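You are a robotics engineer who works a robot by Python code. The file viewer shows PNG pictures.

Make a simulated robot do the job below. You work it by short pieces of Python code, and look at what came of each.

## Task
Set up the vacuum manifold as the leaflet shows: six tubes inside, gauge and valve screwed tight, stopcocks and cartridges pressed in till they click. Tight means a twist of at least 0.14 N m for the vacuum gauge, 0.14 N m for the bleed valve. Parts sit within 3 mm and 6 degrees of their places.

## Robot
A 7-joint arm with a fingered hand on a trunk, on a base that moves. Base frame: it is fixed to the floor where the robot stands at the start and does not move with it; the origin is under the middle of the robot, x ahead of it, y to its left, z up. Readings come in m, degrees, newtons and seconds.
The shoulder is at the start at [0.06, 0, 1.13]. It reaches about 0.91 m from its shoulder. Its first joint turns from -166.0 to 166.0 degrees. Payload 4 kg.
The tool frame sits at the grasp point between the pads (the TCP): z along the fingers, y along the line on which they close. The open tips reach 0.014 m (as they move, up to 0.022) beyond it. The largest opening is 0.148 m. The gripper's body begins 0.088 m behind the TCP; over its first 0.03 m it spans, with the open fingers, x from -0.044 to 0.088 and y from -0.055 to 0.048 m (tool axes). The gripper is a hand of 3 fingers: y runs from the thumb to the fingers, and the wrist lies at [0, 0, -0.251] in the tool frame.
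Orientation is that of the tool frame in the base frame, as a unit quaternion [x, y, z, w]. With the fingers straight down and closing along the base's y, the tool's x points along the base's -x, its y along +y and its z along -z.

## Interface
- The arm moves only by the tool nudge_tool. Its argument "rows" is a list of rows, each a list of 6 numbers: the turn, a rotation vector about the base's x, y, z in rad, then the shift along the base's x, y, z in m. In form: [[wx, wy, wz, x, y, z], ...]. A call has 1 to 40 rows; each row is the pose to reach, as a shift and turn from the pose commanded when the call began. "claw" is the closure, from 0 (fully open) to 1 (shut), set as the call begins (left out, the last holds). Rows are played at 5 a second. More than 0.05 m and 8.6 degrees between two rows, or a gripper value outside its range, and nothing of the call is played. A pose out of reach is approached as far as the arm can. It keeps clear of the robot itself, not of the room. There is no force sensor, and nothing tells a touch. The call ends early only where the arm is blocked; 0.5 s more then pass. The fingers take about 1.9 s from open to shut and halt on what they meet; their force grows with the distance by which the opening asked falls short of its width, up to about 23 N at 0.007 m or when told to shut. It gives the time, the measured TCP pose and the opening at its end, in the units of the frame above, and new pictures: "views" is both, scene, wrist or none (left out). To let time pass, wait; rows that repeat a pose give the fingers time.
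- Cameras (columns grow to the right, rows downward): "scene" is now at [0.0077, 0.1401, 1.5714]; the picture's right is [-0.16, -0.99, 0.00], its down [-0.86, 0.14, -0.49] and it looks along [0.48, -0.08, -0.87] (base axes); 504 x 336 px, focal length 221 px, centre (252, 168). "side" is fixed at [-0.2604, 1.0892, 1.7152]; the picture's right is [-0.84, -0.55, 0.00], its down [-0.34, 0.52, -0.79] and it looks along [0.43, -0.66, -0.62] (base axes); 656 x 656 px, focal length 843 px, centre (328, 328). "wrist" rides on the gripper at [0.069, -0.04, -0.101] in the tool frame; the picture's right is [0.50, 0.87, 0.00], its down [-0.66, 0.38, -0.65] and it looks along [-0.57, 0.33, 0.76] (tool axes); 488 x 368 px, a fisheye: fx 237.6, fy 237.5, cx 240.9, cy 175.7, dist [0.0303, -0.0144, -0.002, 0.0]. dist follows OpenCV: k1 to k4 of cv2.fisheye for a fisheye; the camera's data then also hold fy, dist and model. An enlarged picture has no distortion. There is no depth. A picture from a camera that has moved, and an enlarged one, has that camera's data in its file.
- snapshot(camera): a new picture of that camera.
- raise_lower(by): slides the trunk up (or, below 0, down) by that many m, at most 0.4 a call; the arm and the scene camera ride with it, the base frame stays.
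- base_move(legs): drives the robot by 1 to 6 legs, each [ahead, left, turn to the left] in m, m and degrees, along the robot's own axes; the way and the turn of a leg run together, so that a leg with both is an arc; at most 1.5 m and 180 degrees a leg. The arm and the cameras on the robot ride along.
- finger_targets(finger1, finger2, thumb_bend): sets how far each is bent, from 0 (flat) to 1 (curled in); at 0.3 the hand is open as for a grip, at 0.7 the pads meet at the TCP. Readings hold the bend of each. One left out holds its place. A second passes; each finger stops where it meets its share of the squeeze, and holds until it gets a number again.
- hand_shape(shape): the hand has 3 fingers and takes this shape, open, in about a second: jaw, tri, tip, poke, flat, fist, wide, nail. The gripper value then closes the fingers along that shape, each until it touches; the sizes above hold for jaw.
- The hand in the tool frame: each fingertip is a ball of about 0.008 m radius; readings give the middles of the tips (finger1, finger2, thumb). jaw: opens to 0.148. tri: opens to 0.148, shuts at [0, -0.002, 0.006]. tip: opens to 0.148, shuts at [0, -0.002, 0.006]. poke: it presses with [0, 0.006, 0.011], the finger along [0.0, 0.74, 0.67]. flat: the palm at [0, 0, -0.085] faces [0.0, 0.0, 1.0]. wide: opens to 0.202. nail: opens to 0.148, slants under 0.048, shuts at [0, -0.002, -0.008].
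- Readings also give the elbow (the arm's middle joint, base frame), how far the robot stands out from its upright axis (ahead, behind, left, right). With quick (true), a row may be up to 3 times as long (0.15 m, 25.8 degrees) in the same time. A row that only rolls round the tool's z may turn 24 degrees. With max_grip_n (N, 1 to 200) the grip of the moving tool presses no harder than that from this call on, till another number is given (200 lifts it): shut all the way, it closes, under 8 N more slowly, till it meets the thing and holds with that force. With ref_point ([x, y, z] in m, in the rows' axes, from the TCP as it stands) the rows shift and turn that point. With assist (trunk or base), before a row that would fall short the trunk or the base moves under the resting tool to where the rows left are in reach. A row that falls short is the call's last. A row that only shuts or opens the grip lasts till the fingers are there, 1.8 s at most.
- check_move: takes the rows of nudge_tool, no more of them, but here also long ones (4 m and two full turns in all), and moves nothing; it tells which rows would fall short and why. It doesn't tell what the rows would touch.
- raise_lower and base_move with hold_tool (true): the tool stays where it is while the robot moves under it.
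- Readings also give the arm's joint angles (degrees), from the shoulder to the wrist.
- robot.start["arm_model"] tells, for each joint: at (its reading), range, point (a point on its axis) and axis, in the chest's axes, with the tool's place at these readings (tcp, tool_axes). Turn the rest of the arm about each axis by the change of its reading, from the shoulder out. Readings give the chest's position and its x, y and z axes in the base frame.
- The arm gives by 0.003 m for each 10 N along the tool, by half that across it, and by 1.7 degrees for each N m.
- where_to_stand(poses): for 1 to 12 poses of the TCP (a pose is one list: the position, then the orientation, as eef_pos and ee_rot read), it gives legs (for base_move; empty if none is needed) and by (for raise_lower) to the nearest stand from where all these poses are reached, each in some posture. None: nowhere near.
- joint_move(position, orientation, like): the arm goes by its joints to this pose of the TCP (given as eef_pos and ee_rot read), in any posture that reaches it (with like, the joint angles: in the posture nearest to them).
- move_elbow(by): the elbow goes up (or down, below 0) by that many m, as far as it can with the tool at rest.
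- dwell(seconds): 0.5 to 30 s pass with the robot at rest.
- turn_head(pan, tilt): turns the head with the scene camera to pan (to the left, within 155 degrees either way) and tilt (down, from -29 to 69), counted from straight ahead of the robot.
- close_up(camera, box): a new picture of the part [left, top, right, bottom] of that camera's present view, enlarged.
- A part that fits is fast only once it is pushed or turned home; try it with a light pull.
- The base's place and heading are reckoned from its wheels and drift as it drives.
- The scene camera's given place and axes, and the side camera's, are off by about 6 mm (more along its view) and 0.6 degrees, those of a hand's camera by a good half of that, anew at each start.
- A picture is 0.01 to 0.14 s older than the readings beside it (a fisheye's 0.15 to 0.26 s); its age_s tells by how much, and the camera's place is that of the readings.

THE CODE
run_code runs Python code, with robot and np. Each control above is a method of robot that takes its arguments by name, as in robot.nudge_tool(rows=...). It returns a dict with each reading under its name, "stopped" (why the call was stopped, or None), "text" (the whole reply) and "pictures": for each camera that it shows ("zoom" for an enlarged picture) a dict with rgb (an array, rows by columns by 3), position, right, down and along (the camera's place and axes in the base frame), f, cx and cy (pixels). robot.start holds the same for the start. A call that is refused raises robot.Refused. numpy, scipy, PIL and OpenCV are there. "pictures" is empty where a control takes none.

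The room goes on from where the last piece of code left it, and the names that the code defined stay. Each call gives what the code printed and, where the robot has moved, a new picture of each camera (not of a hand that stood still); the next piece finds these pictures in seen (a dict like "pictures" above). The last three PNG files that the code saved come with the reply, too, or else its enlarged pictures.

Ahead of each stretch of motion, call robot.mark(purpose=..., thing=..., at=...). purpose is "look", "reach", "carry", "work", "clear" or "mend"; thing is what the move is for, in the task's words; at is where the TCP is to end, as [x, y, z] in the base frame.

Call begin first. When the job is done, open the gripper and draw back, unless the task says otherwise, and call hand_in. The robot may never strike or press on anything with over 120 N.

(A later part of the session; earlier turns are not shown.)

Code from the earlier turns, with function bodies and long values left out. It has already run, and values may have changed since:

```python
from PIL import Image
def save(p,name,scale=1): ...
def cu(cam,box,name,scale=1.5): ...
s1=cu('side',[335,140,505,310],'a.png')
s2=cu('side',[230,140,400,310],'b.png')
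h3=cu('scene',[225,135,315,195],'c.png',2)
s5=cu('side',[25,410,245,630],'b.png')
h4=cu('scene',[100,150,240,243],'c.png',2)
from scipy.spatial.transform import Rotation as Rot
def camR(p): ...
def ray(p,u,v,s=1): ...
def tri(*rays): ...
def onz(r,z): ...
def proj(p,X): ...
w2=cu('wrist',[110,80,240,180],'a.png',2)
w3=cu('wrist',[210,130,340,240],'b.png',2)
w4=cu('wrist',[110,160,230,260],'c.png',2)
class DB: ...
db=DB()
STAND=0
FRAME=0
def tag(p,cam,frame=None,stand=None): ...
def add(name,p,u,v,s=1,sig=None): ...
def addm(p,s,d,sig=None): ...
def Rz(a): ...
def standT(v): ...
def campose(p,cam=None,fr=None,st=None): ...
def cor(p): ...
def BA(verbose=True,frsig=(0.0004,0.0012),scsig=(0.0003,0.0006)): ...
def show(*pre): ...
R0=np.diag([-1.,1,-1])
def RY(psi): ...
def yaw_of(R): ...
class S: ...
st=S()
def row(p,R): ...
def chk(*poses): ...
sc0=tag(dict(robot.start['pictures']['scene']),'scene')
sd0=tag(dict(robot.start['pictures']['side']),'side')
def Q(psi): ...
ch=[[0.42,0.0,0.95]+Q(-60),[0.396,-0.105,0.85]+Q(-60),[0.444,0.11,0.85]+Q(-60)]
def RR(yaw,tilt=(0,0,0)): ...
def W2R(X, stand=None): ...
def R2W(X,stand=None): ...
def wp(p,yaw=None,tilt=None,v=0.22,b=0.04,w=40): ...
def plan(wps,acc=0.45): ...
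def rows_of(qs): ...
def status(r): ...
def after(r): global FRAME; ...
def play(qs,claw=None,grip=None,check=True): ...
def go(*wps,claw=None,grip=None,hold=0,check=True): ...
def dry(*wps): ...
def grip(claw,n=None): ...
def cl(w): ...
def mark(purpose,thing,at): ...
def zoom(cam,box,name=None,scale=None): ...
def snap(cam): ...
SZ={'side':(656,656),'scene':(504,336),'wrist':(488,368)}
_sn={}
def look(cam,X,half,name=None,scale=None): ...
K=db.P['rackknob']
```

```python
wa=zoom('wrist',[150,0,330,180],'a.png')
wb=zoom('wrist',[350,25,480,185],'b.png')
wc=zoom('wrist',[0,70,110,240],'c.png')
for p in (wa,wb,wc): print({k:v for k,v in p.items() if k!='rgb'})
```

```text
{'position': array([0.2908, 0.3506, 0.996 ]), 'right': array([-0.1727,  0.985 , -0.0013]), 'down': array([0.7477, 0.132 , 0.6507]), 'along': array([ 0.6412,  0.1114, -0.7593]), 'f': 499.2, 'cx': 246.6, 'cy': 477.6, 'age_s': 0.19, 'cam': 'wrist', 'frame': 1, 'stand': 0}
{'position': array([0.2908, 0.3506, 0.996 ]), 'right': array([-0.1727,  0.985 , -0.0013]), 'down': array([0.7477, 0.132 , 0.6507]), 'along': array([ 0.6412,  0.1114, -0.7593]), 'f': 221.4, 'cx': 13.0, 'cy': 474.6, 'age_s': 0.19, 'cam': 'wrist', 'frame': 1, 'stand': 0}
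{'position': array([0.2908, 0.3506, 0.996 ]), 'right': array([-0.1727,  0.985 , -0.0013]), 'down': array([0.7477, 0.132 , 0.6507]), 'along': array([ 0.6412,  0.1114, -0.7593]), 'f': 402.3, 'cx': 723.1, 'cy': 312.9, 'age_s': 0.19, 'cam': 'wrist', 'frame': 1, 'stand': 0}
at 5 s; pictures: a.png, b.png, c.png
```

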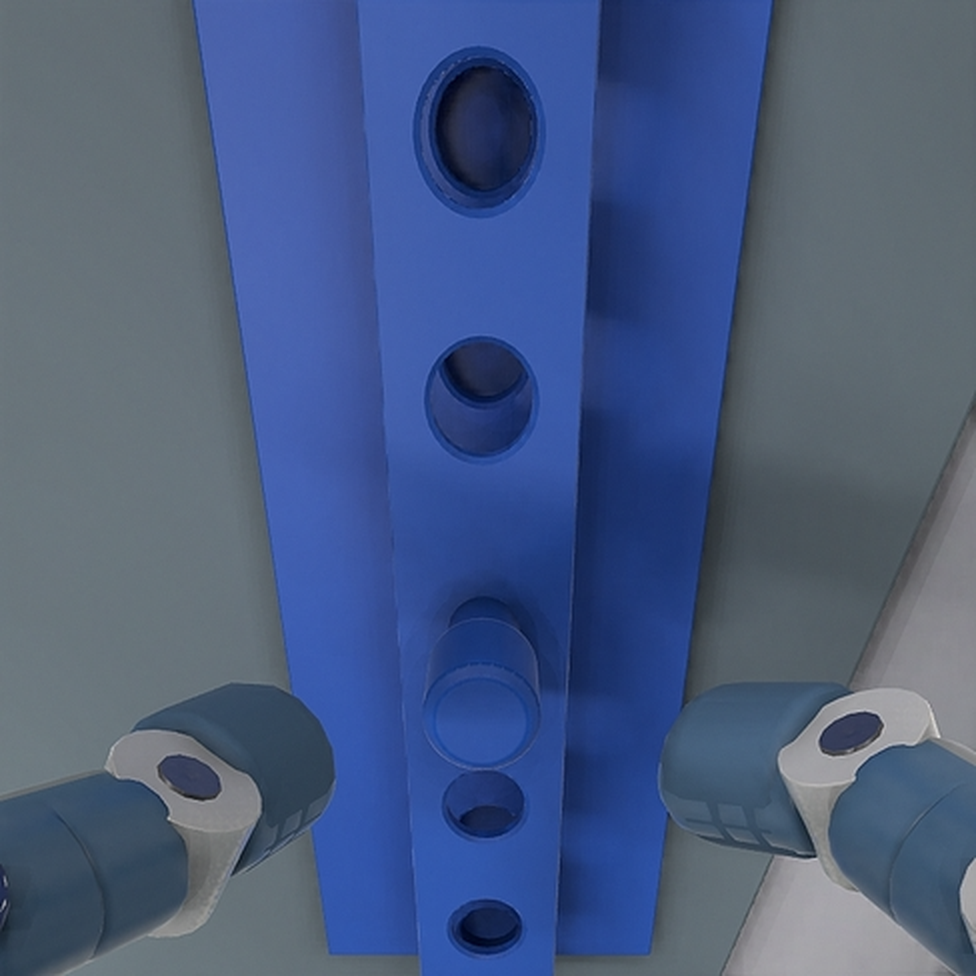

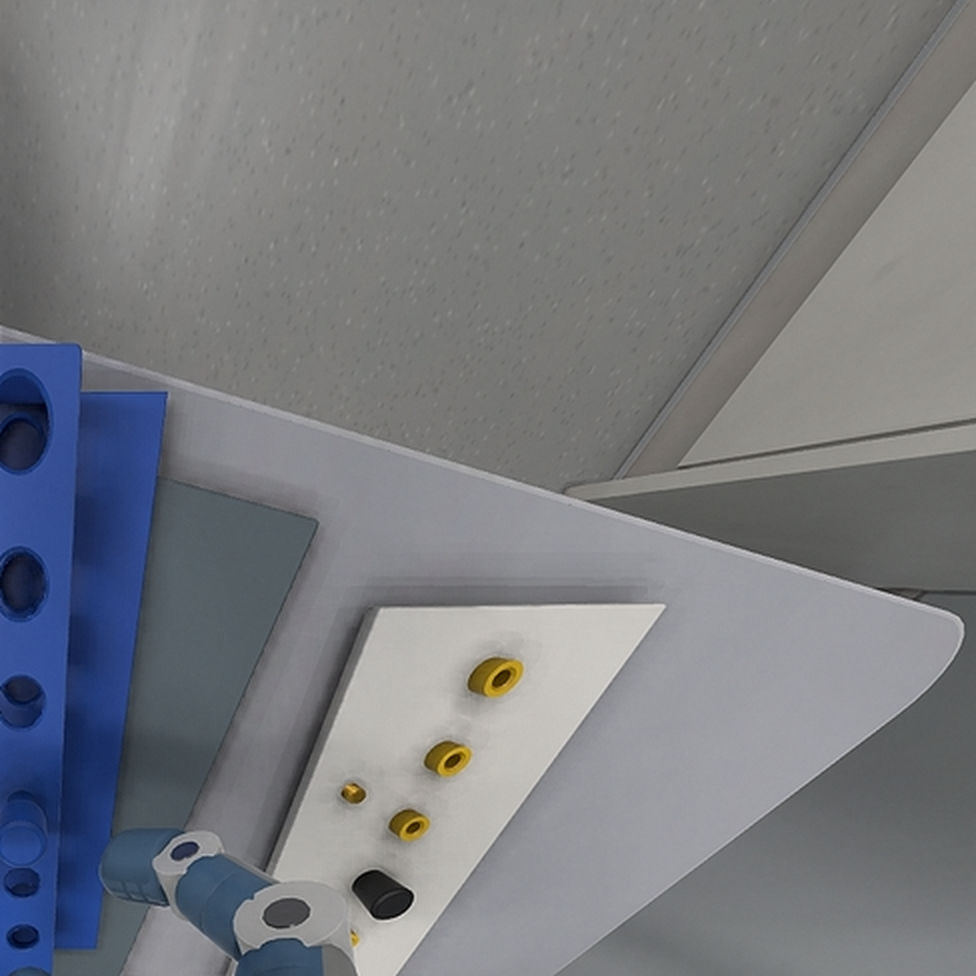

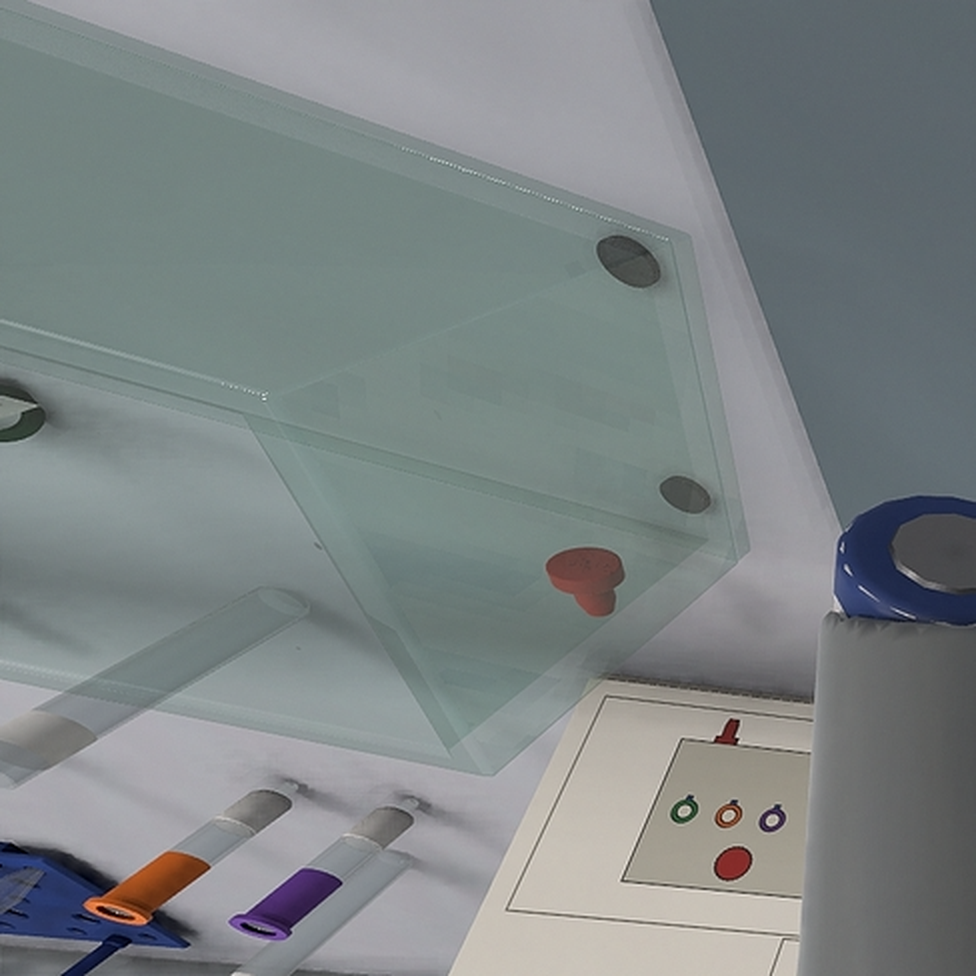

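```python
sa=zoom('side',[180,285,310,415],'a.png')
ha=zoom('scene',[125,148,209,204],'b.png')
wd=zoom('wrist',[130,60,350,280],'c.png')
```

```text
at 5 s; pictures: a.png, b.png, c.png
```

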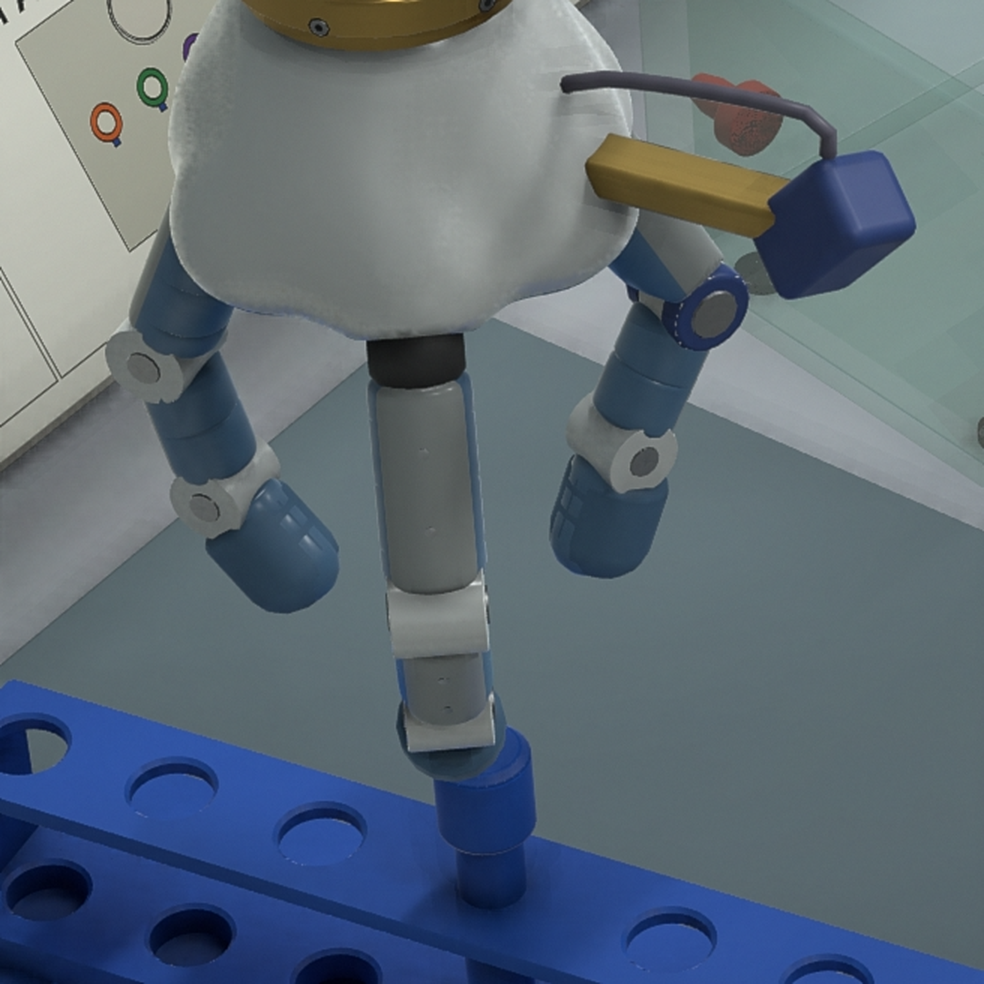

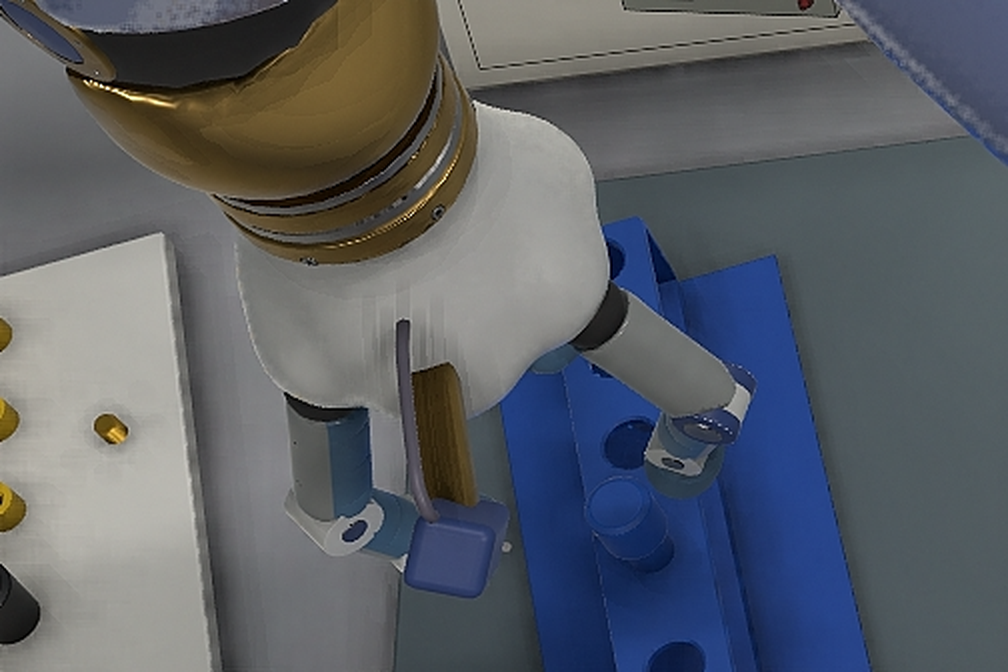

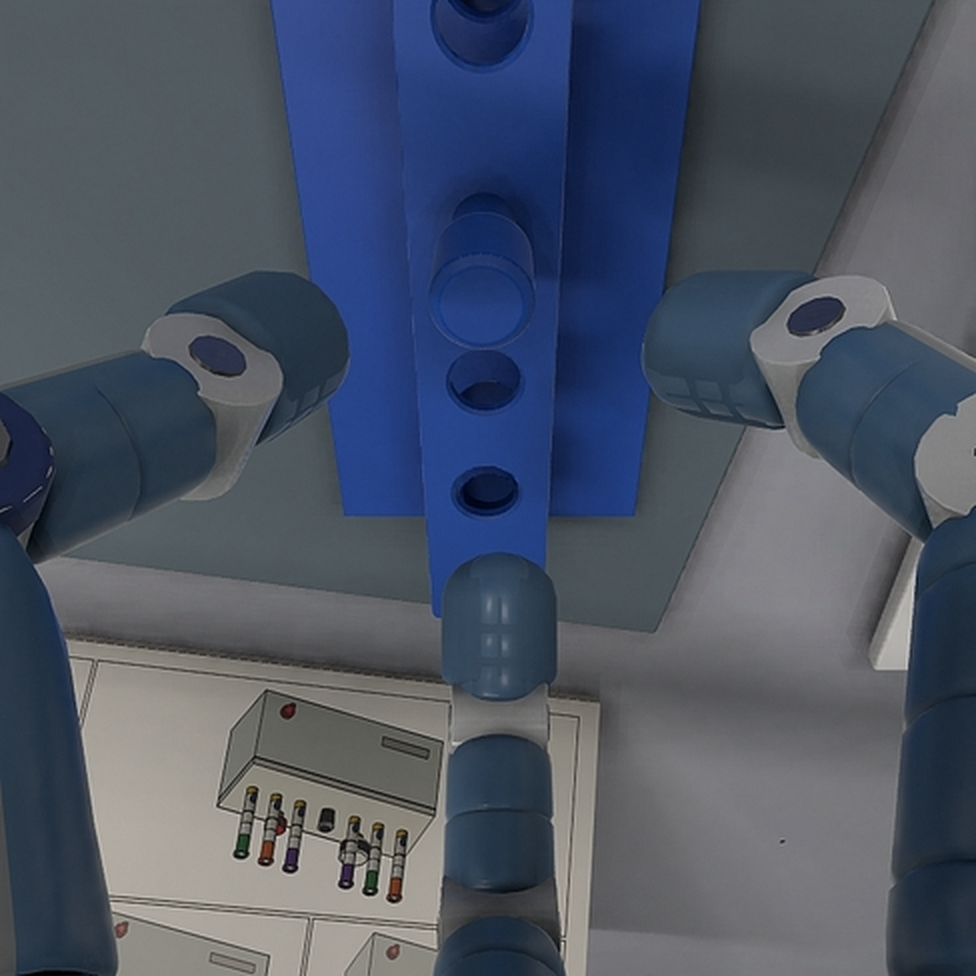

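```python
from scipy.ndimage import map_coordinates, gaussian_filter
from PIL import ImageDraw
def circ3(C,r,n=(0,0,1),N=72):
    n=np.array(n,float); n/=np.linalg.norm(n); a=np.cross(n,[0,1,0.]) if abs(n[1])<0.9 else np.cross(n,[1.,0,0]); a/=np.linalg.norm(a); b=np.cross(n,a)
    t=np.linspace(0,2*np.pi,N,endpoint=False); return np.array(C)+r*(np.outer(np.cos(t),a)+np.outer(np.sin(t),b))
def unbias(p,u,v,s,z,r):
    q=cor(p); C=onz(ray(q,u,v,s),z); uv=proj(q,circ3(C,r)); e=(uv.max(0)+uv.min(0))/2; c=proj(q,C)[0]
    return np.array([u,v])+(c-e)*s
def addc(name,p,u,v,s,r,sig=None):
    u,v=unbias(p,u,v,s,db.P[name][2],r); add(name,p,u,v,s,sig)
def overlay(p,name,pts=(),lines=(),scale=None,crop=None,gain=None):
    s=scale or (1.5 if p['cam']=='side' else 2); a=p['rgb']
    if gain: lo,hi=gain; a=np.clip((a.astype(float)-lo)*255/(hi-lo),0,255).astype(np.uint8)
    im=Image.fromarray(a).resize((int(a.shape[1]*s),int(a.shape[0]*s)),Image.LANCZOS); d=ImageDraw.Draw(im); q=cor(p)
    for X in pts:
        u,v=proj(q,np.array(X))[0]*s; d.line([u-5,v,u+5,v],fill=(255,0,0)); d.line([u,v-5,u,v+5],fill=(255,0,0))
    for L in lines:
        col=(255,255,0)
        if isinstance(L,tuple): L,col=L
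        for u,v in proj(q,np.array(L))*s: d.point([u,v],fill=col); d.point([u+1,v],fill=col)
    if crop: im=im.crop(crop)
    im.save(name)
def toolW(r=None,stand=None):
    r=r or st.r; Rs,ts=standT(db.stand[STAND if stand is None else stand]); return Rs@np.array(r['eef_pos'])+ts, Rs@Rot.from_quat(r['ee_rot']).as_matrix()
def tipsW(r=None):
    r=r or st.r; o,R=toolW(r); return o+np.array(r['fingertips'])@R.T
def ball(p,X,rad):
    o,_=campose(p); return circ3(X,rad,X-o)
for n,(u,v) in dict(rackh5=(479.5,131.5),rackh4=(481.5,399.5),rackh3=(484.5,805),rackh2=(486,927)).items(): addc(n,wa,u,v,2,0.0095)
addc('rackknob',wa,482.5,718.5,2,0.0075)
addm(wa,2,dict(rackb1=(650,954),rackb4=(329,953)))
addm(ha,2,dict(rackb4=(776,256)))
addm(h4,2,dict(rackb4=(644,140)))
addm(wb,2,dict(lidp6=(503,677),lidp5=(454,759),lidp4=(414,827),lidc3=(665,604),lidc2=(373,608),rackb2=(168,392)),sig=1)
addm(wc,2,dict(foot4=(628,262),foot1=(685,495),ora1=(118,912),pur1=(261,928)),sig=1)
BA(); show('rack','foot','lidp1','lidp6','tube')
T=tipsW()
overlay(wd,'a.png',T,[ball(wd,X,0.008) for X in T]); overlay(sa,'b.png',T,[ball(sa,X,0.008) for X in T]); overlay(ha,'c.png',T,[ball(ha,X,0.008) for X in T])
```

```text
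cost 29.7 nres 465 npar 243
side [ 0.4  2.1 11.1] [-0.31 -0.08  0.13] sd [3.2 2.9 4.7] [0.09 0.09 0.08]
scene [ 0.2 -0.1 -7.6] [ 0.38 -0.17 -0.07] sd [2.5 2.5 3.9] [0.14 0.09 0.09]
wrist [ 0.1  0.1 -1.5] [ 0.06 -0.33  0.1 ] sd [2.2 2.3 3.3] [0.1  0.09 0.11]
foot1 [0.4861 0.1051 0.7481] [2.5 2.  3.2]
foot2 [ 0.4368 -0.119   0.7481] [2.6 2.  3.2]
foot3 [ 0.3529 -0.1005  0.7482] [2.7 2.  3.2]
foot4 [0.4022 0.1235 0.7481] [2.6 2.1 3.2]
lidp1 [0.5062 0.6009 0.7714] [2.7 2.5 3.2]
lidp6 [0.2904 0.5613 0.7714] [2.8 2.5 3.2]
rackb1 [0.483  0.4323 0.7573] [2.7 2.3 3.3]
rackb2 [0.2363 0.3894 0.758 ] [2.8 2.4 3.2]
rackb3 [0.2529 0.2905 0.7581] [2.8 2.3 3.3]
rackb4 [0.4994 0.3326 0.7583] [3.1 2.1 3.8]
rackh1 [0.476  0.3798 0.8074] [2.6 2.2 3.2]
rackh2 [0.4416 0.3737 0.8074] [2.6 2.2 3.2]
rackh3 [0.4073 0.3676 0.8074] [2.6 2.2 3.2]
rackh4 [0.3285 0.3541 0.8074] [2.6 2.2 3.2]
rackh5 [0.2941 0.3483 0.8074] [2.7 2.2 3.2]
rackh6 [0.26   0.3421 0.8074] [2.7 2.3 3.2]
rackknob [0.3676 0.3612 0.845 ] [2.6 2.2 3.2]
tubeA [ 0.7621 -0.1514  0.8361] [2.5 1.9 3.4]
tubeB [ 0.6857 -0.2651  0.836 ] [2.6 1.9 3.4]
tubeC [ 0.5657 -0.0738  0.8361] [2.5 2.  3.4]
tubeD [ 0.6048 -0.3639  0.8361] [2.6 1.9 3.4]
tubeE [ 0.6016 -0.4069  0.8361] [2.7 2.1 3.4]
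tubeF [ 0.4511 -0.631   0.8361] [2.9 2.4 3.4]
at 5 s; pictures: a.png, b.png, c.png
```

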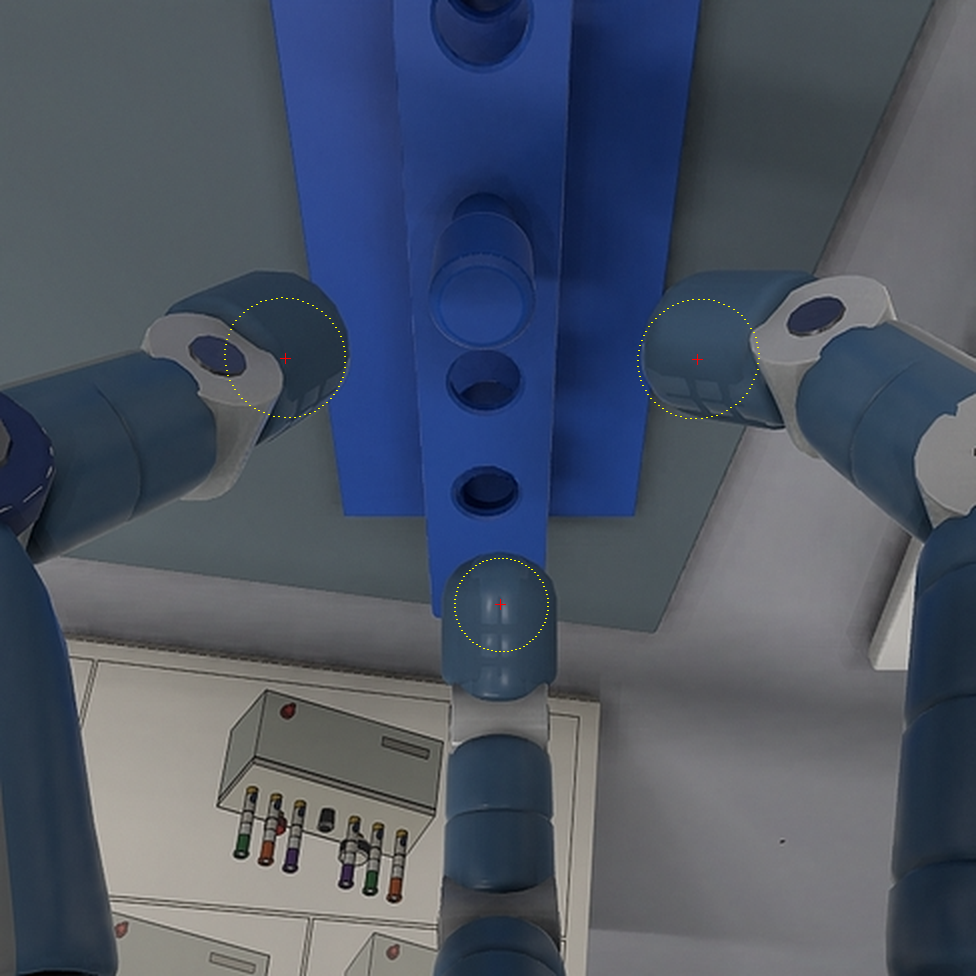

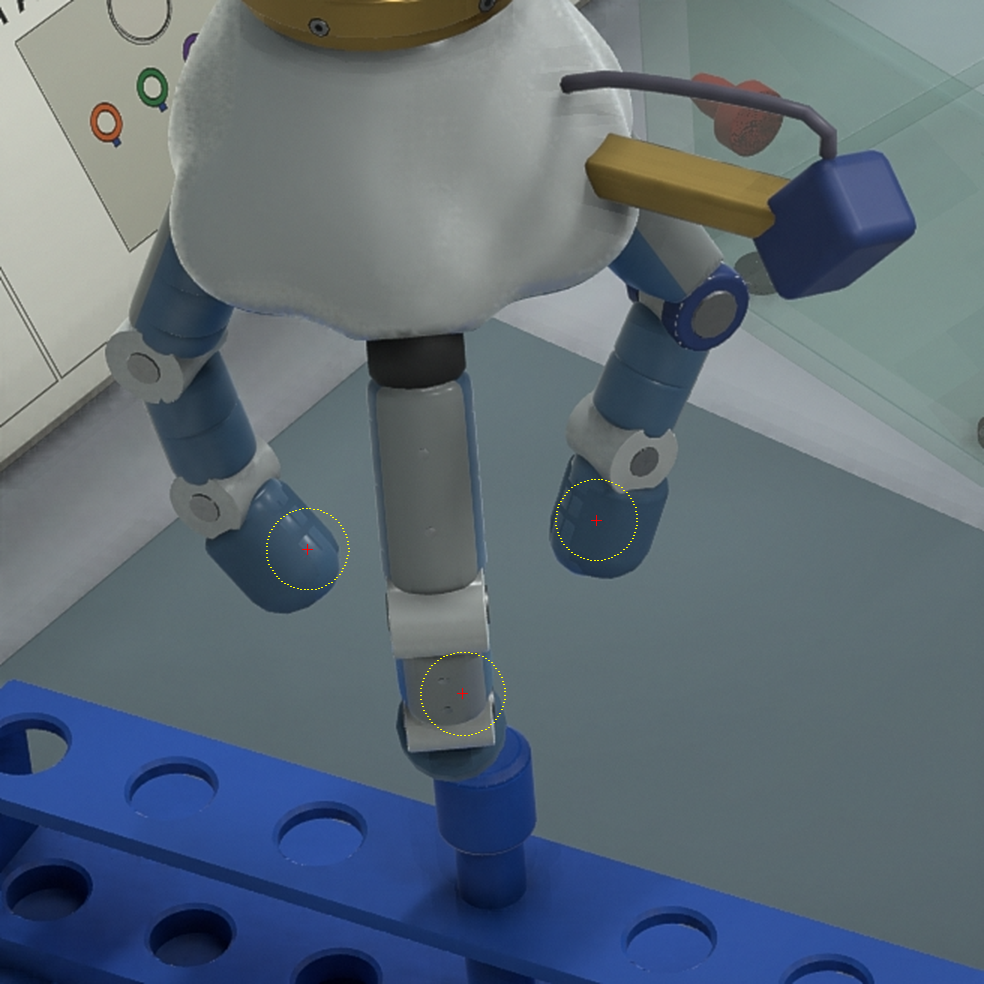

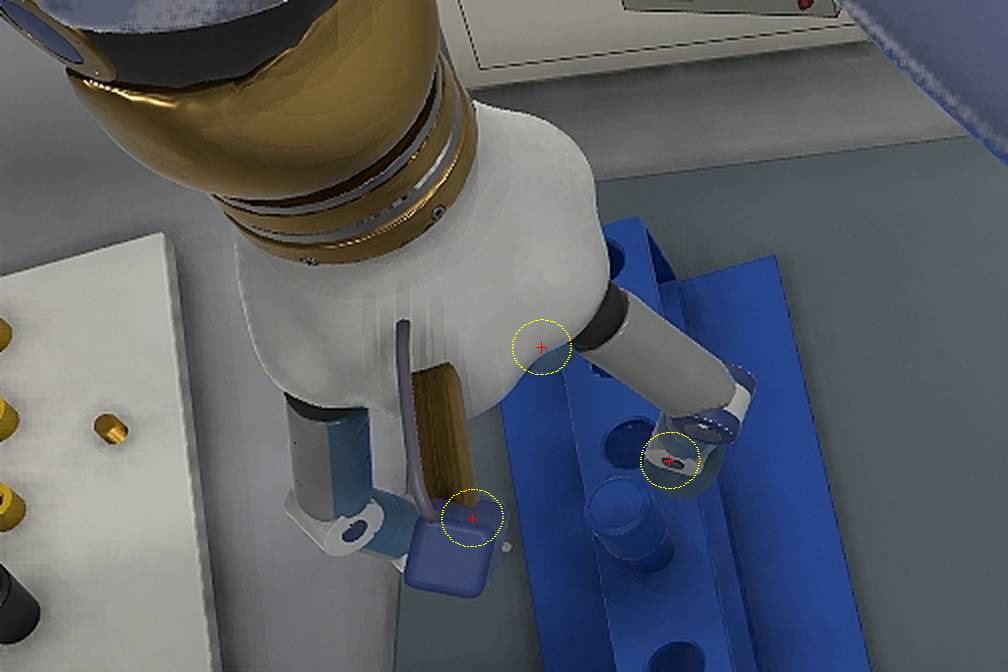

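```python
K=db.P['rackknob'].copy()
go(wp([K[0]-0.0007,K[1]+0.0005,0.8395],-20,v=0.1))
grip(1.0)
print(st.r['fingertips'],st.r['bend'])
wa2=zoom('wrist',[150,60,330,240],'a.png'); sa2=zoom('side',[180,310,310,440],'b.png')
```

```text
t 6.1 pos [0.3677, 0.362, 0.8386] err mm [ 0.8  0.3 -0.9] rot err [-0.17  0.38 -0.15] w 0.05 J [-46.4, 45.7, 4.3, 100.8, -5.3, 33.9, -16.1] elb [0.24 0.2  1.34] chz 1.1287  
t 8.4 pos [0.3677, 0.3621, 0.8398] err mm [0.8 0.4 0.3] rot err [-0.05  0.36 -0.15] w 0.0154 J [-46.3, 45.6, 4.3, 100.8, -5.3, 34.0, -16.1] elb [0.24 0.19 1.34] chz 1.1286  
[[0.012, 0.0066, 0.0065], [-0.0103, 0.0069, 0.0061], [-0.0007, -0.0172, 0.0063]] [0.67, 0.67, 0.65]
at 8 s; pictures: scene, wrist, side, a.png, b.png
```

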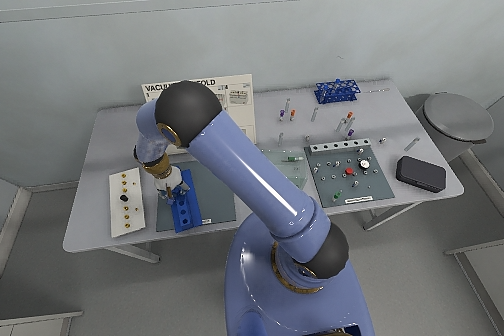

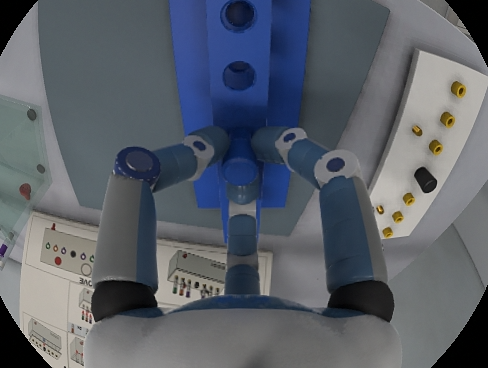

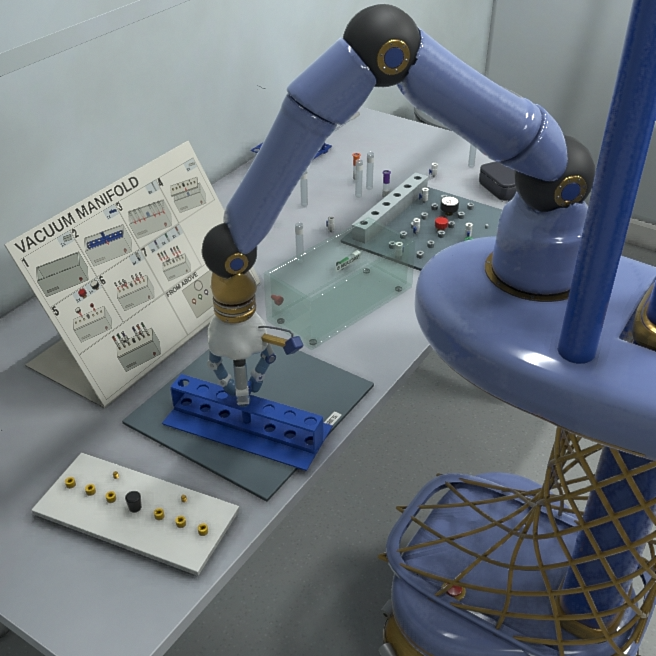

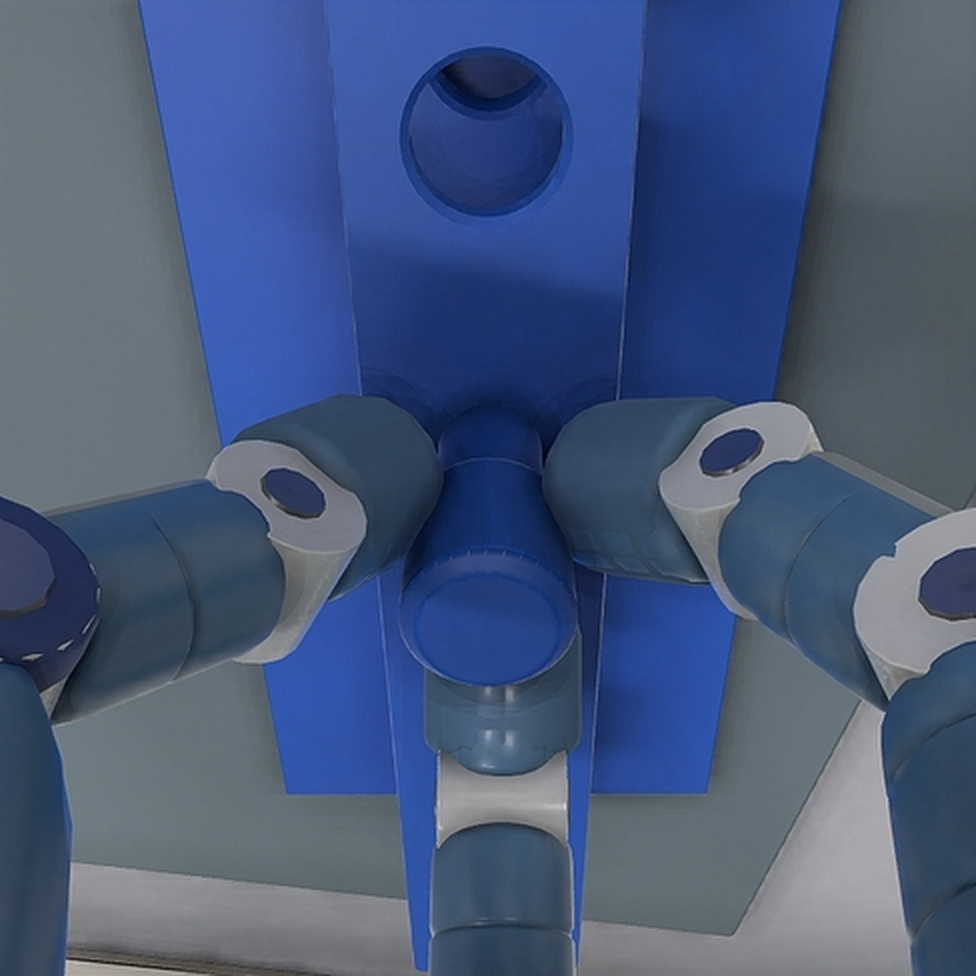

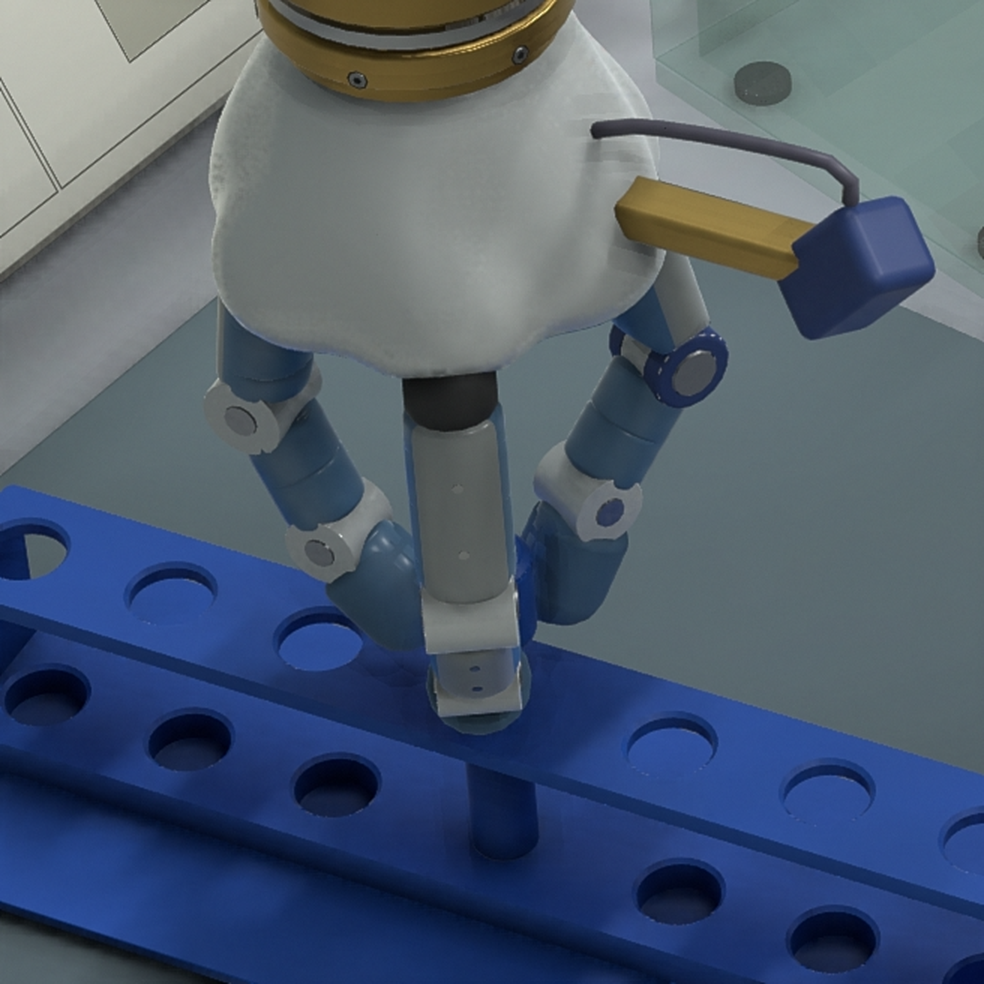

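```python
def circum(T):
    T=np.array(T)[:,:2]; A=2*(T[1:]-T[0]); b=(T[1:]**2).sum(1)-(T[0]**2).sum(); c=np.linalg.solve(A,b); return c,np.linalg.norm(T[0]-c)
print(circum(st.r['fingertips']))
o,R=toolW()
for n,uv,p,s in [('rackknob',(489,622),wa2,2),('rackh4',(486.5,136.5),wa2,2),('rackb1',(708,792),wa2,2),('rackb4',(286,793),wa2,2),('rackh2',(171,594),sa2,1.5),('rackh4',(670,744),sa2,1.5),('rackh5',(828,792),sa2,1.5),('rackh2',(171,789),sa,1.5),('rackh4',(670,938),sa,1.5)]:
    X=onz(ray(cor(p),*uv,s),db.P[n][2]); print(n,p['cam'],p['frame'],((X-db.P[n])*1000).round(1),'tool',(R.T@(X-o)*1000).round(1))
def enh(p,name,lo,hi,scale=None): overlay(p,name,gain=(lo,hi),scale=scale)
c1=zoom('side',[255,255,365,365]); enh(c1,'a.png',90,200)
c2=zoom('side',[320,210,430,320]); enh(c2,'b.png',90,200)
enh(h3,'c.png',90,180)
```

```text
(array([ 0.0007, -0.0027]), np.float64(0.014598519725693773))
rackknob wrist 3 [3.5 0.6 0. ] tool [-3.3  0.8 -5.2]
rackh4 wrist 3 [2.3 0.3 0. ] tool [ 31.8 -19.8  32.7]
rackb1 wrist 3 [4.5 2.4 0. ] tool [-87.9 109.7  81.7]
rackb4 wrist 3 [5.  0.6 0. ] tool [-138.7   20.3   80.6]
rackh2 side 3 [ 1.2 -0.9  0. ] tool [-67.  36.  32.]
rackh4 side 3 [ 0.9 -1.5  0. ] tool [ 32.5 -22.   32.7]
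rackh5 side 3 [ 0.6 -1.7  0. ] tool [ 63.  -39.6  32.9]
rackh2 side 1 [ 0.1  0.4 -0. ] tool [-65.5  36.9  32. ]
rackh4 side 1 [ 0.1 -0.4  0. ] tool [ 33.6 -21.2  32.7]
at 8 s; pictures: a.png, b.png, c.png
```

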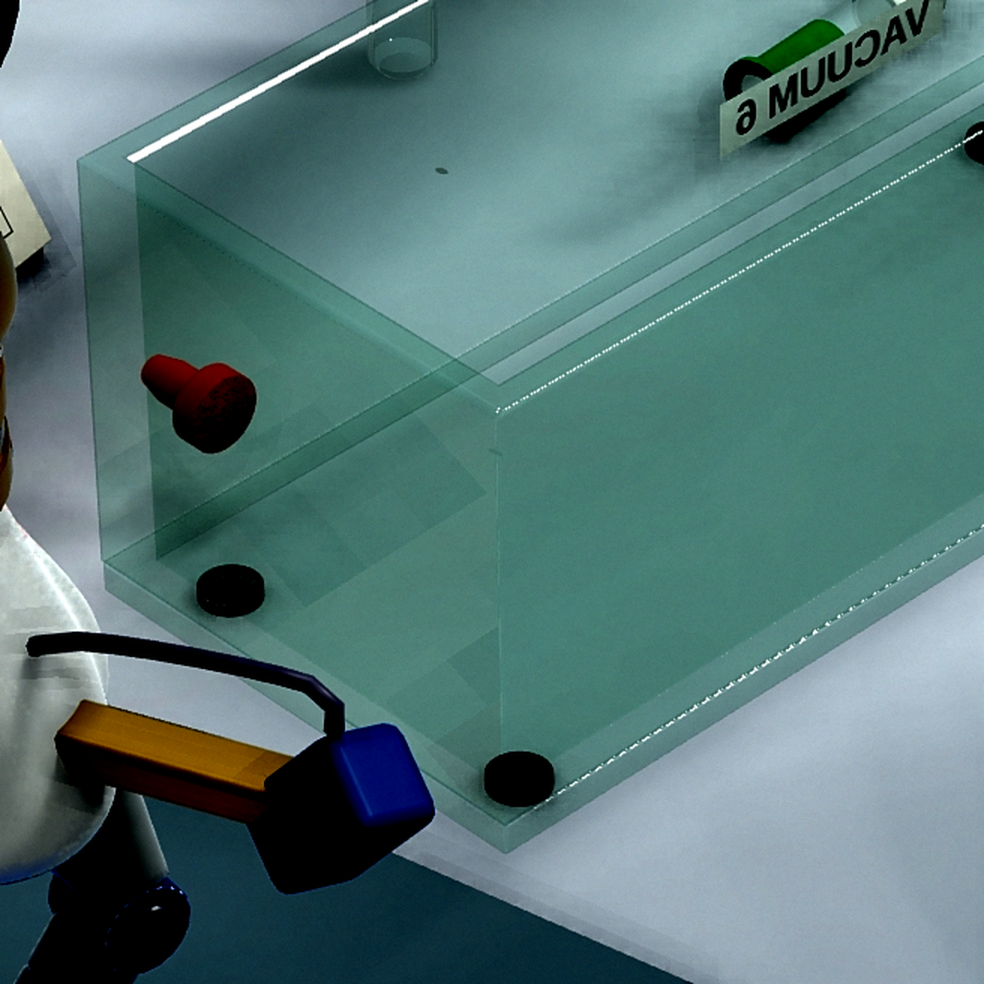

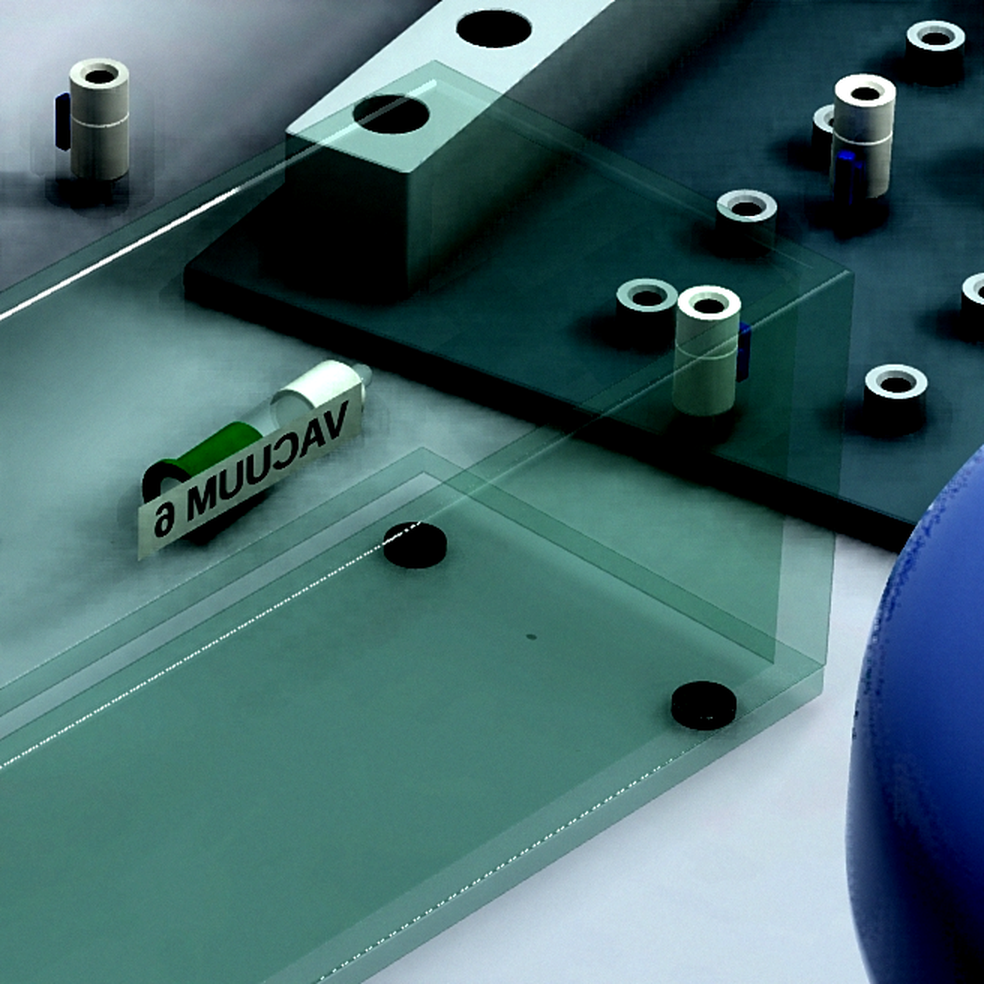

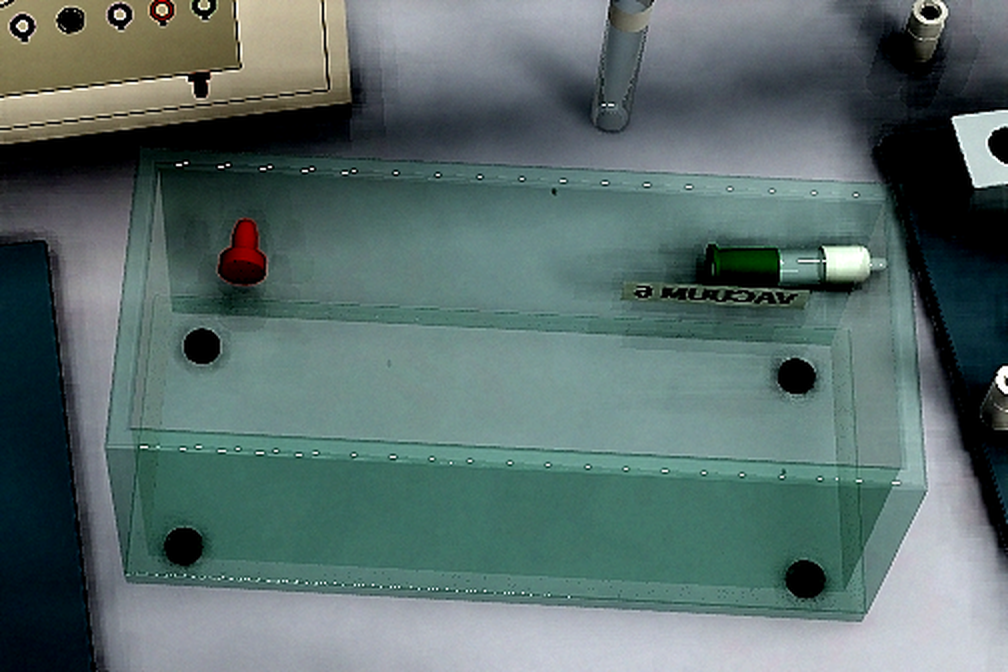

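```python
def grads(p,sg=0.8):
    k='_g%s'%sg
    if k not in p:
        a=p['rgb'].astype(float); p[k]=(np.stack([gaussian_filter(a[...,c],sg,order=(0,1)) for c in range(3)],-1),np.stack([gaussian_filter(a[...,c],sg,order=(1,0)) for c in range(3)],-1))
    return p[k]
def curve(q,pts,closed=True):
    uv=proj(q,pts); t=(np.roll(uv,-1,0)-np.roll(uv,1,0)) if closed else np.gradient(uv,axis=0); t/=np.linalg.norm(t,axis=1)[:,None]; return uv,np.c_[t[:,1],-t[:,0]]
def escore(p,uv,n,shifts,sg=0.8):
    gx,gy=grads(p,sg); U=uv[None]+shifts[:,None]-0.5; co=[U[...,1].ravel(),U[...,0].ravel()]; s=0
    for c in range(3):
        a=map_coordinates(gx[...,c],co,order=1).reshape(U.shape[:2]); b=map_coordinates(gy[...,c],co,order=1).reshape(U.shape[:2]); s=s+(a*n[:,0]+b*n[:,1])**2
    return (s**0.25).mean(1)
def fitshift(p,curves,rng,sg=0.8):
    uv=np.concatenate([c[0] for c in curves]); n=np.concatenate([c[1] for c in curves]); best=np.zeros(2)
    for R_,stp in ((rng,max(0.75,rng/30)),(1.5,0.15)):
        g=np.arange(-R_,R_+1e-6,stp); sh=np.array(np.meshgrid(g,g)).reshape(2,-1).T+best; sc=escore(p,uv,n,sh,sg); best=sh[sc.argmax()]
        if R_==rng: med=np.median(sc)
    return best,sc.max()/max(med,1e-6)
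def fitc(p,C,radii,mm=3,nrm=(0,0,1)):
    q=cor(p); C=np.array(C,float); pxmm=q['f']/((C-q['position'])@q['along'])/1000
    cv=[curve(q,circ3(C+np.array(nrm)*(r[1] if isinstance(r,tuple) else 0),r[0] if isinstance(r,tuple) else r,nrm,48)) for r in radii]
    sh,sc=fitshift(p,cv,max(2.5,mm*pxmm)); p.setdefault('_draw',[]).extend([c[0]+sh for c in cv]); return proj(q,C)[0]+sh,sc
def radprof(p,C,rs=np.arange(0.0015,0.022,0.0001),mm=0.6,top=4):
    q=cor(p); out=[]; pxmm=q['f']/((C-q['position'])@q['along'])/1000; g=np.arange(-mm*pxmm,mm*pxmm+0.1,0.5); sh=np.array(np.meshgrid(g,g)).reshape(2,-1).T
    for r in rs: uv,n=curve(q,circ3(C,r,N=48)); out.append(escore(p,uv,n,sh).max())
    out=np.array(out); pk=[i for i in range(1,len(rs)-1) if out[i]>=out[max(0,i-4):i+5].max()]; pk=sorted(pk,key=lambda i:-out[i])[:top]
    return [(round(float(rs[i]*1000),1),round(float(out[i]),1)) for i in pk]
for n,p in [('lidp5',s5),('lidp2',s5),('kb3',w2),('kb4',w2),('kb2',s1),('blk4',w2),('blk3',s1),('foot3',w3),('foot4',h3),('rackh4',wa),('rackknob',wa),('sc6',w2),('sc6',s1),('gauge',w2),('valve',w2),('pur2',w4),('ora1',s2),('tubeD',w4),('tubeB',s2),('lidknob',s5),('studB',s5)]:
    print(n,p['cam'],radprof(p,db.P[n]))
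```

```text
lidp5 side [(4.4, 6.8), (3.7, 6.6), (6.9, 6.6), (5.4, 5.7)]
lidp2 side [(3.3, 7.1), (6.9, 6.7), (14.7, 2.0), (15.6, 2.0)]
kb3 wrist [(3.4, 8.5), (7.0, 8.3), (12.0, 2.4), (11.0, 2.4)]
kb4 wrist [(3.4, 8.8), (7.0, 8.4), (10.3, 2.0), (14.1, 1.9)]
kb2 side [(3.0, 9.3), (7.0, 8.3), (4.3, 7.2), (5.8, 6.7)]
blk4 wrist [(8.9, 9.4), (17.9, 2.5), (4.1, 1.8), (2.5, 1.8)]
blk3 side [(8.6, 9.5), (17.6, 2.4)]
foot3 wrist [(7.7, 5.6), (17.4, 1.7), (18.4, 1.6), (1.6, 1.6)]
foot4 scene [(7.5, 5.5), (16.1, 1.3), (19.9, 1.3), (19.3, 1.3)]
rackh4 wrist [(9.7, 4.6), (9.1, 4.6), (1.6, 2.6), (3.9, 1.7)]
rackknob wrist [(9.8, 3.0), (7.5, 2.8), (14.0, 1.7), (17.3, 1.6)]
sc6 wrist [(7.0, 9.9), (3.4, 9.2), (11.0, 1.7), (16.7, 1.6)]
sc6 side [(2.9, 10.0), (7.1, 9.6), (5.9, 7.4), (21.2, 1.2)]
gauge wrist [(17.5, 12.4), (1.7, 12.0), (19.8, 5.1), (11.7, 3.8)]
valve wrist [(13.2, 5.2), (19.1, 1.9), (19.9, 1.8), (3.5, 0.8)]
pur2 wrist [(9.7, 6.2), (5.1, 6.0), (7.8, 4.0), (19.9, 1.9)]
ora1 side [(5.6, 7.3), (9.3, 6.5), (7.4, 5.1), (1.6, 4.3)]
tubeD wrist [(6.8, 3.3), (7.7, 3.2), (2.5, 2.3), (21.4, 1.6)]
tubeB side [(7.7, 5.1), (5.0, 2.5), (20.9, 2.0)]
lidknob side [(10.7, 7.5), (9.3, 5.5), (16.1, 1.3), (16.6, 1.3)]
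studB side [(3.8, 6.8), (2.9, 6.4), (14.9, 2.2), (9.8, 2.0)]
at 8 s; pictures: none, as the robot has not moved
```

```python
def FEAT(n):
    if n.startswith(('lidp','ka','kb','port')): return [0.007,0.0044,(0.003,-0.0013)]
    if n.startswith(('sc','top_sc')): return [0.007,0.0044,(0.003,-0.0013)]
    if n.startswith('blk'): return [0.0088]
    if n.startswith('foot'): return [0.0076]
    if n.startswith(('rackh','hole')): return [0.0096]
    if n.startswith('tube'): return [0.0078,0.007]
    if n.startswith(('pur','ora','gre')): return [0.0097,0.0056]
    if n.startswith('gauge'): return [0.0175,0.0017]
    if n.startswith('valve'): return [0.0132]
    if n.startswith('rackknob'): return [0.0075,(0.0098,-0.002)]
    if n.startswith('lidknob'): return [0.0093,(0.0107,-0.0015)]
    if n.startswith('stud'): return [0.003]
def tile(p,uv,rad,label,size=160):
    a=Image.fromarray(p['rgb']); box=(uv[0]-rad,uv[1]-rad,uv[0]+rad,uv[1]+rad); s=size/(2*rad)
    im=a.transform((size,size),Image.EXTENT,box,Image.BICUBIC); d=ImageDraw.Draw(im)
    for c in p.get('_draw',[]):
        for u,v in c[::2]: d.point([(u-box[0])*s,(v-box[1])*s],fill=(255,0,0))
    d.text((2,2),label,fill=(255,255,0)); return im
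def montage(T,name,cols=6):
    if not T: return
    s=T[0].width; rows=(len(T)+cols-1)//cols; im=Image.new('RGB',(s*min(cols,len(T)),s*rows))
    for i,t in enumerate(T): im.paste(t,((i%cols)*s,(i//cols)*s))
    im.save(name)
def slim(p): return {k:v for k,v in p.items() if k not in('rgb','_draw') and not k.startswith('_g')}
def lookat(cam,X,rad,name=None):
    key=(cam,FRAME)
    if key not in _sn: _sn[key]=snap(cam)
    q=cor(_sn[key]); d=np.linalg.norm(np.array(X)-q['position']); u,v=proj(q,np.array(X,float))[0]; W,H=SZ[cam]
    if not(3<u<W-3 and 3<v<H-3) or (np.array(X)-q['position'])@q['along']<0.3*d: return None
    if cam=='wrist':
        h=max(q['f']*rad/d,14); return zoom(cam,[max(0,u-h),max(0,v-h),min(W,u+h),min(H,v+h)],name)
    return look(cam,X,max(q['f']*rad/d*1.3,W/12),name)
TILES=[]
def auto(cam,names,mm=3,minsc=1.3,commit=True):
    out={}
    for n in names:
        X=db.P[n]; rr=FEAT(n); r0=rr[0]
        try: p=lookat(cam,X,r0*2+mm/1000)
        except robot.Refused as e: print(n,'refused',e); continue
        if p is None: print(n,'out of view'); continue
        uv,sc=fitc(p,X,rr,mm); q=cor(p); e=onz(ray(q,*uv),X[2])-X; pxm=q['f']/((X-q['position'])@q['along'])
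        rad=np.abs(p['_draw'][0]-uv).max()*1.6
        TILES.append(tile(p,uv,rad,'%s %s %.1f\n%.1f %.1f'%(cam[:2],n,sc,e[0]*1000,e[1]*1000)))
        out[n]=(slim(p),uv,sc,e)
        if commit and sc>minsc: add(n,slim(p),uv[0],uv[1],1,max(0.4,pxm*0.00015))
    return out
def flush(name='m.png',cols=6):
    montage(TILES,name,cols); TILES.clear()
def drop(frame,cam,*names): db.obs=[o for o in db.obs if not(o[1]['frame']==frame and o[1]['cam']==cam and (not names or o[0] in names))]
_=auto('wrist',['lidp6','lidp5','lidp4','lidp2','lidp1','lidknob','foot1','foot4'],mm=6)
flush()
addm(c1,1.5,dict(ch1=(77,162),ch4=(497,412)))
addm(c2,1.5,dict(ch2=(436,60),ch3=(855,271)))
addm(h3,2,dict(ch1=(141,149),ch2=(903,185),ch3=(927,489),ch4=(105,448)))
addm(wc,2,dict(ch1=(490,776),ch4=(265,398)),sig=1.5)
db.groups['chtop']=['ch1','ch2','ch3','ch4']
BA(); show('ch','foot','rackknob'); print({k:(v[:3]*1000).round(1) for k,v in db.fr.items()},{k:np.degrees(v[3:]).round(2) for k,v in db.fr.items()})
```

```text
cost 50.4 nres 511 npar 261
 big lidc2 wrist 1 [3.4616 0.2777]
side [-0.6  0.9 13.8] [-0.32 -0.08  0.2 ] sd [3.2 2.9 4.6] [0.08 0.09 0.07]
scene [ 0.6 -1.6 -6.6] [ 0.37 -0.21 -0.02] sd [2.5 2.5 3.8] [0.12 0.09 0.09]
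wrist [-0.6  0.1 -0.1] [-0.   -0.32  0.12] sd [2.3 2.3 3.2] [0.09 0.08 0.1 ]
ch1 [0.5075 0.121  0.8577] [2.5 2.  3.1]
ch2 [ 0.4493 -0.1412  0.8581] [2.5 2.  3.1]
ch3 [ 0.3331 -0.116   0.858 ] [2.6 2.1 3.1]
ch4 [0.3913 0.1461 0.8582] [2.5 2.1 3.1]
foot1 [0.4875 0.1051 0.7488] [2.5 2.  3.1]
foot2 [ 0.4379 -0.1187  0.7488] [2.6 2.  3.1]
foot3 [ 0.3542 -0.1003  0.7488] [2.6 2.  3.1]
foot4 [0.4035 0.1235 0.7487] [2.5 2.1 3.1]
rackknob [0.3688 0.3609 0.8459] [2.6 2.2 3.1]
{('scene', 0): array([ 0., -0.,  0.]), ('wrist', 0): array([ 0. ,  0.1, -0. ]), ('scene', 1): array([-0.,  0., -0.]), ('wrist', 1): array([ 0.1,  0.8, -0.6]), ('wrist', 3): array([-0.2, -1.6,  0.6])} {('scene', 0): array([ 0.  ,  0.01, -0.  ]), ('wrist', 0): array([-0.03,  0.  ,  0.02]), ('scene', 1): array([-0.  , -0.01, -0.  ]), ('wrist', 1): array([-0.04, -0.01,  0.02]), ('wrist', 3): array([ 0.09, -0.01, -0.03])}
at 8 s; pictures: m.png
```

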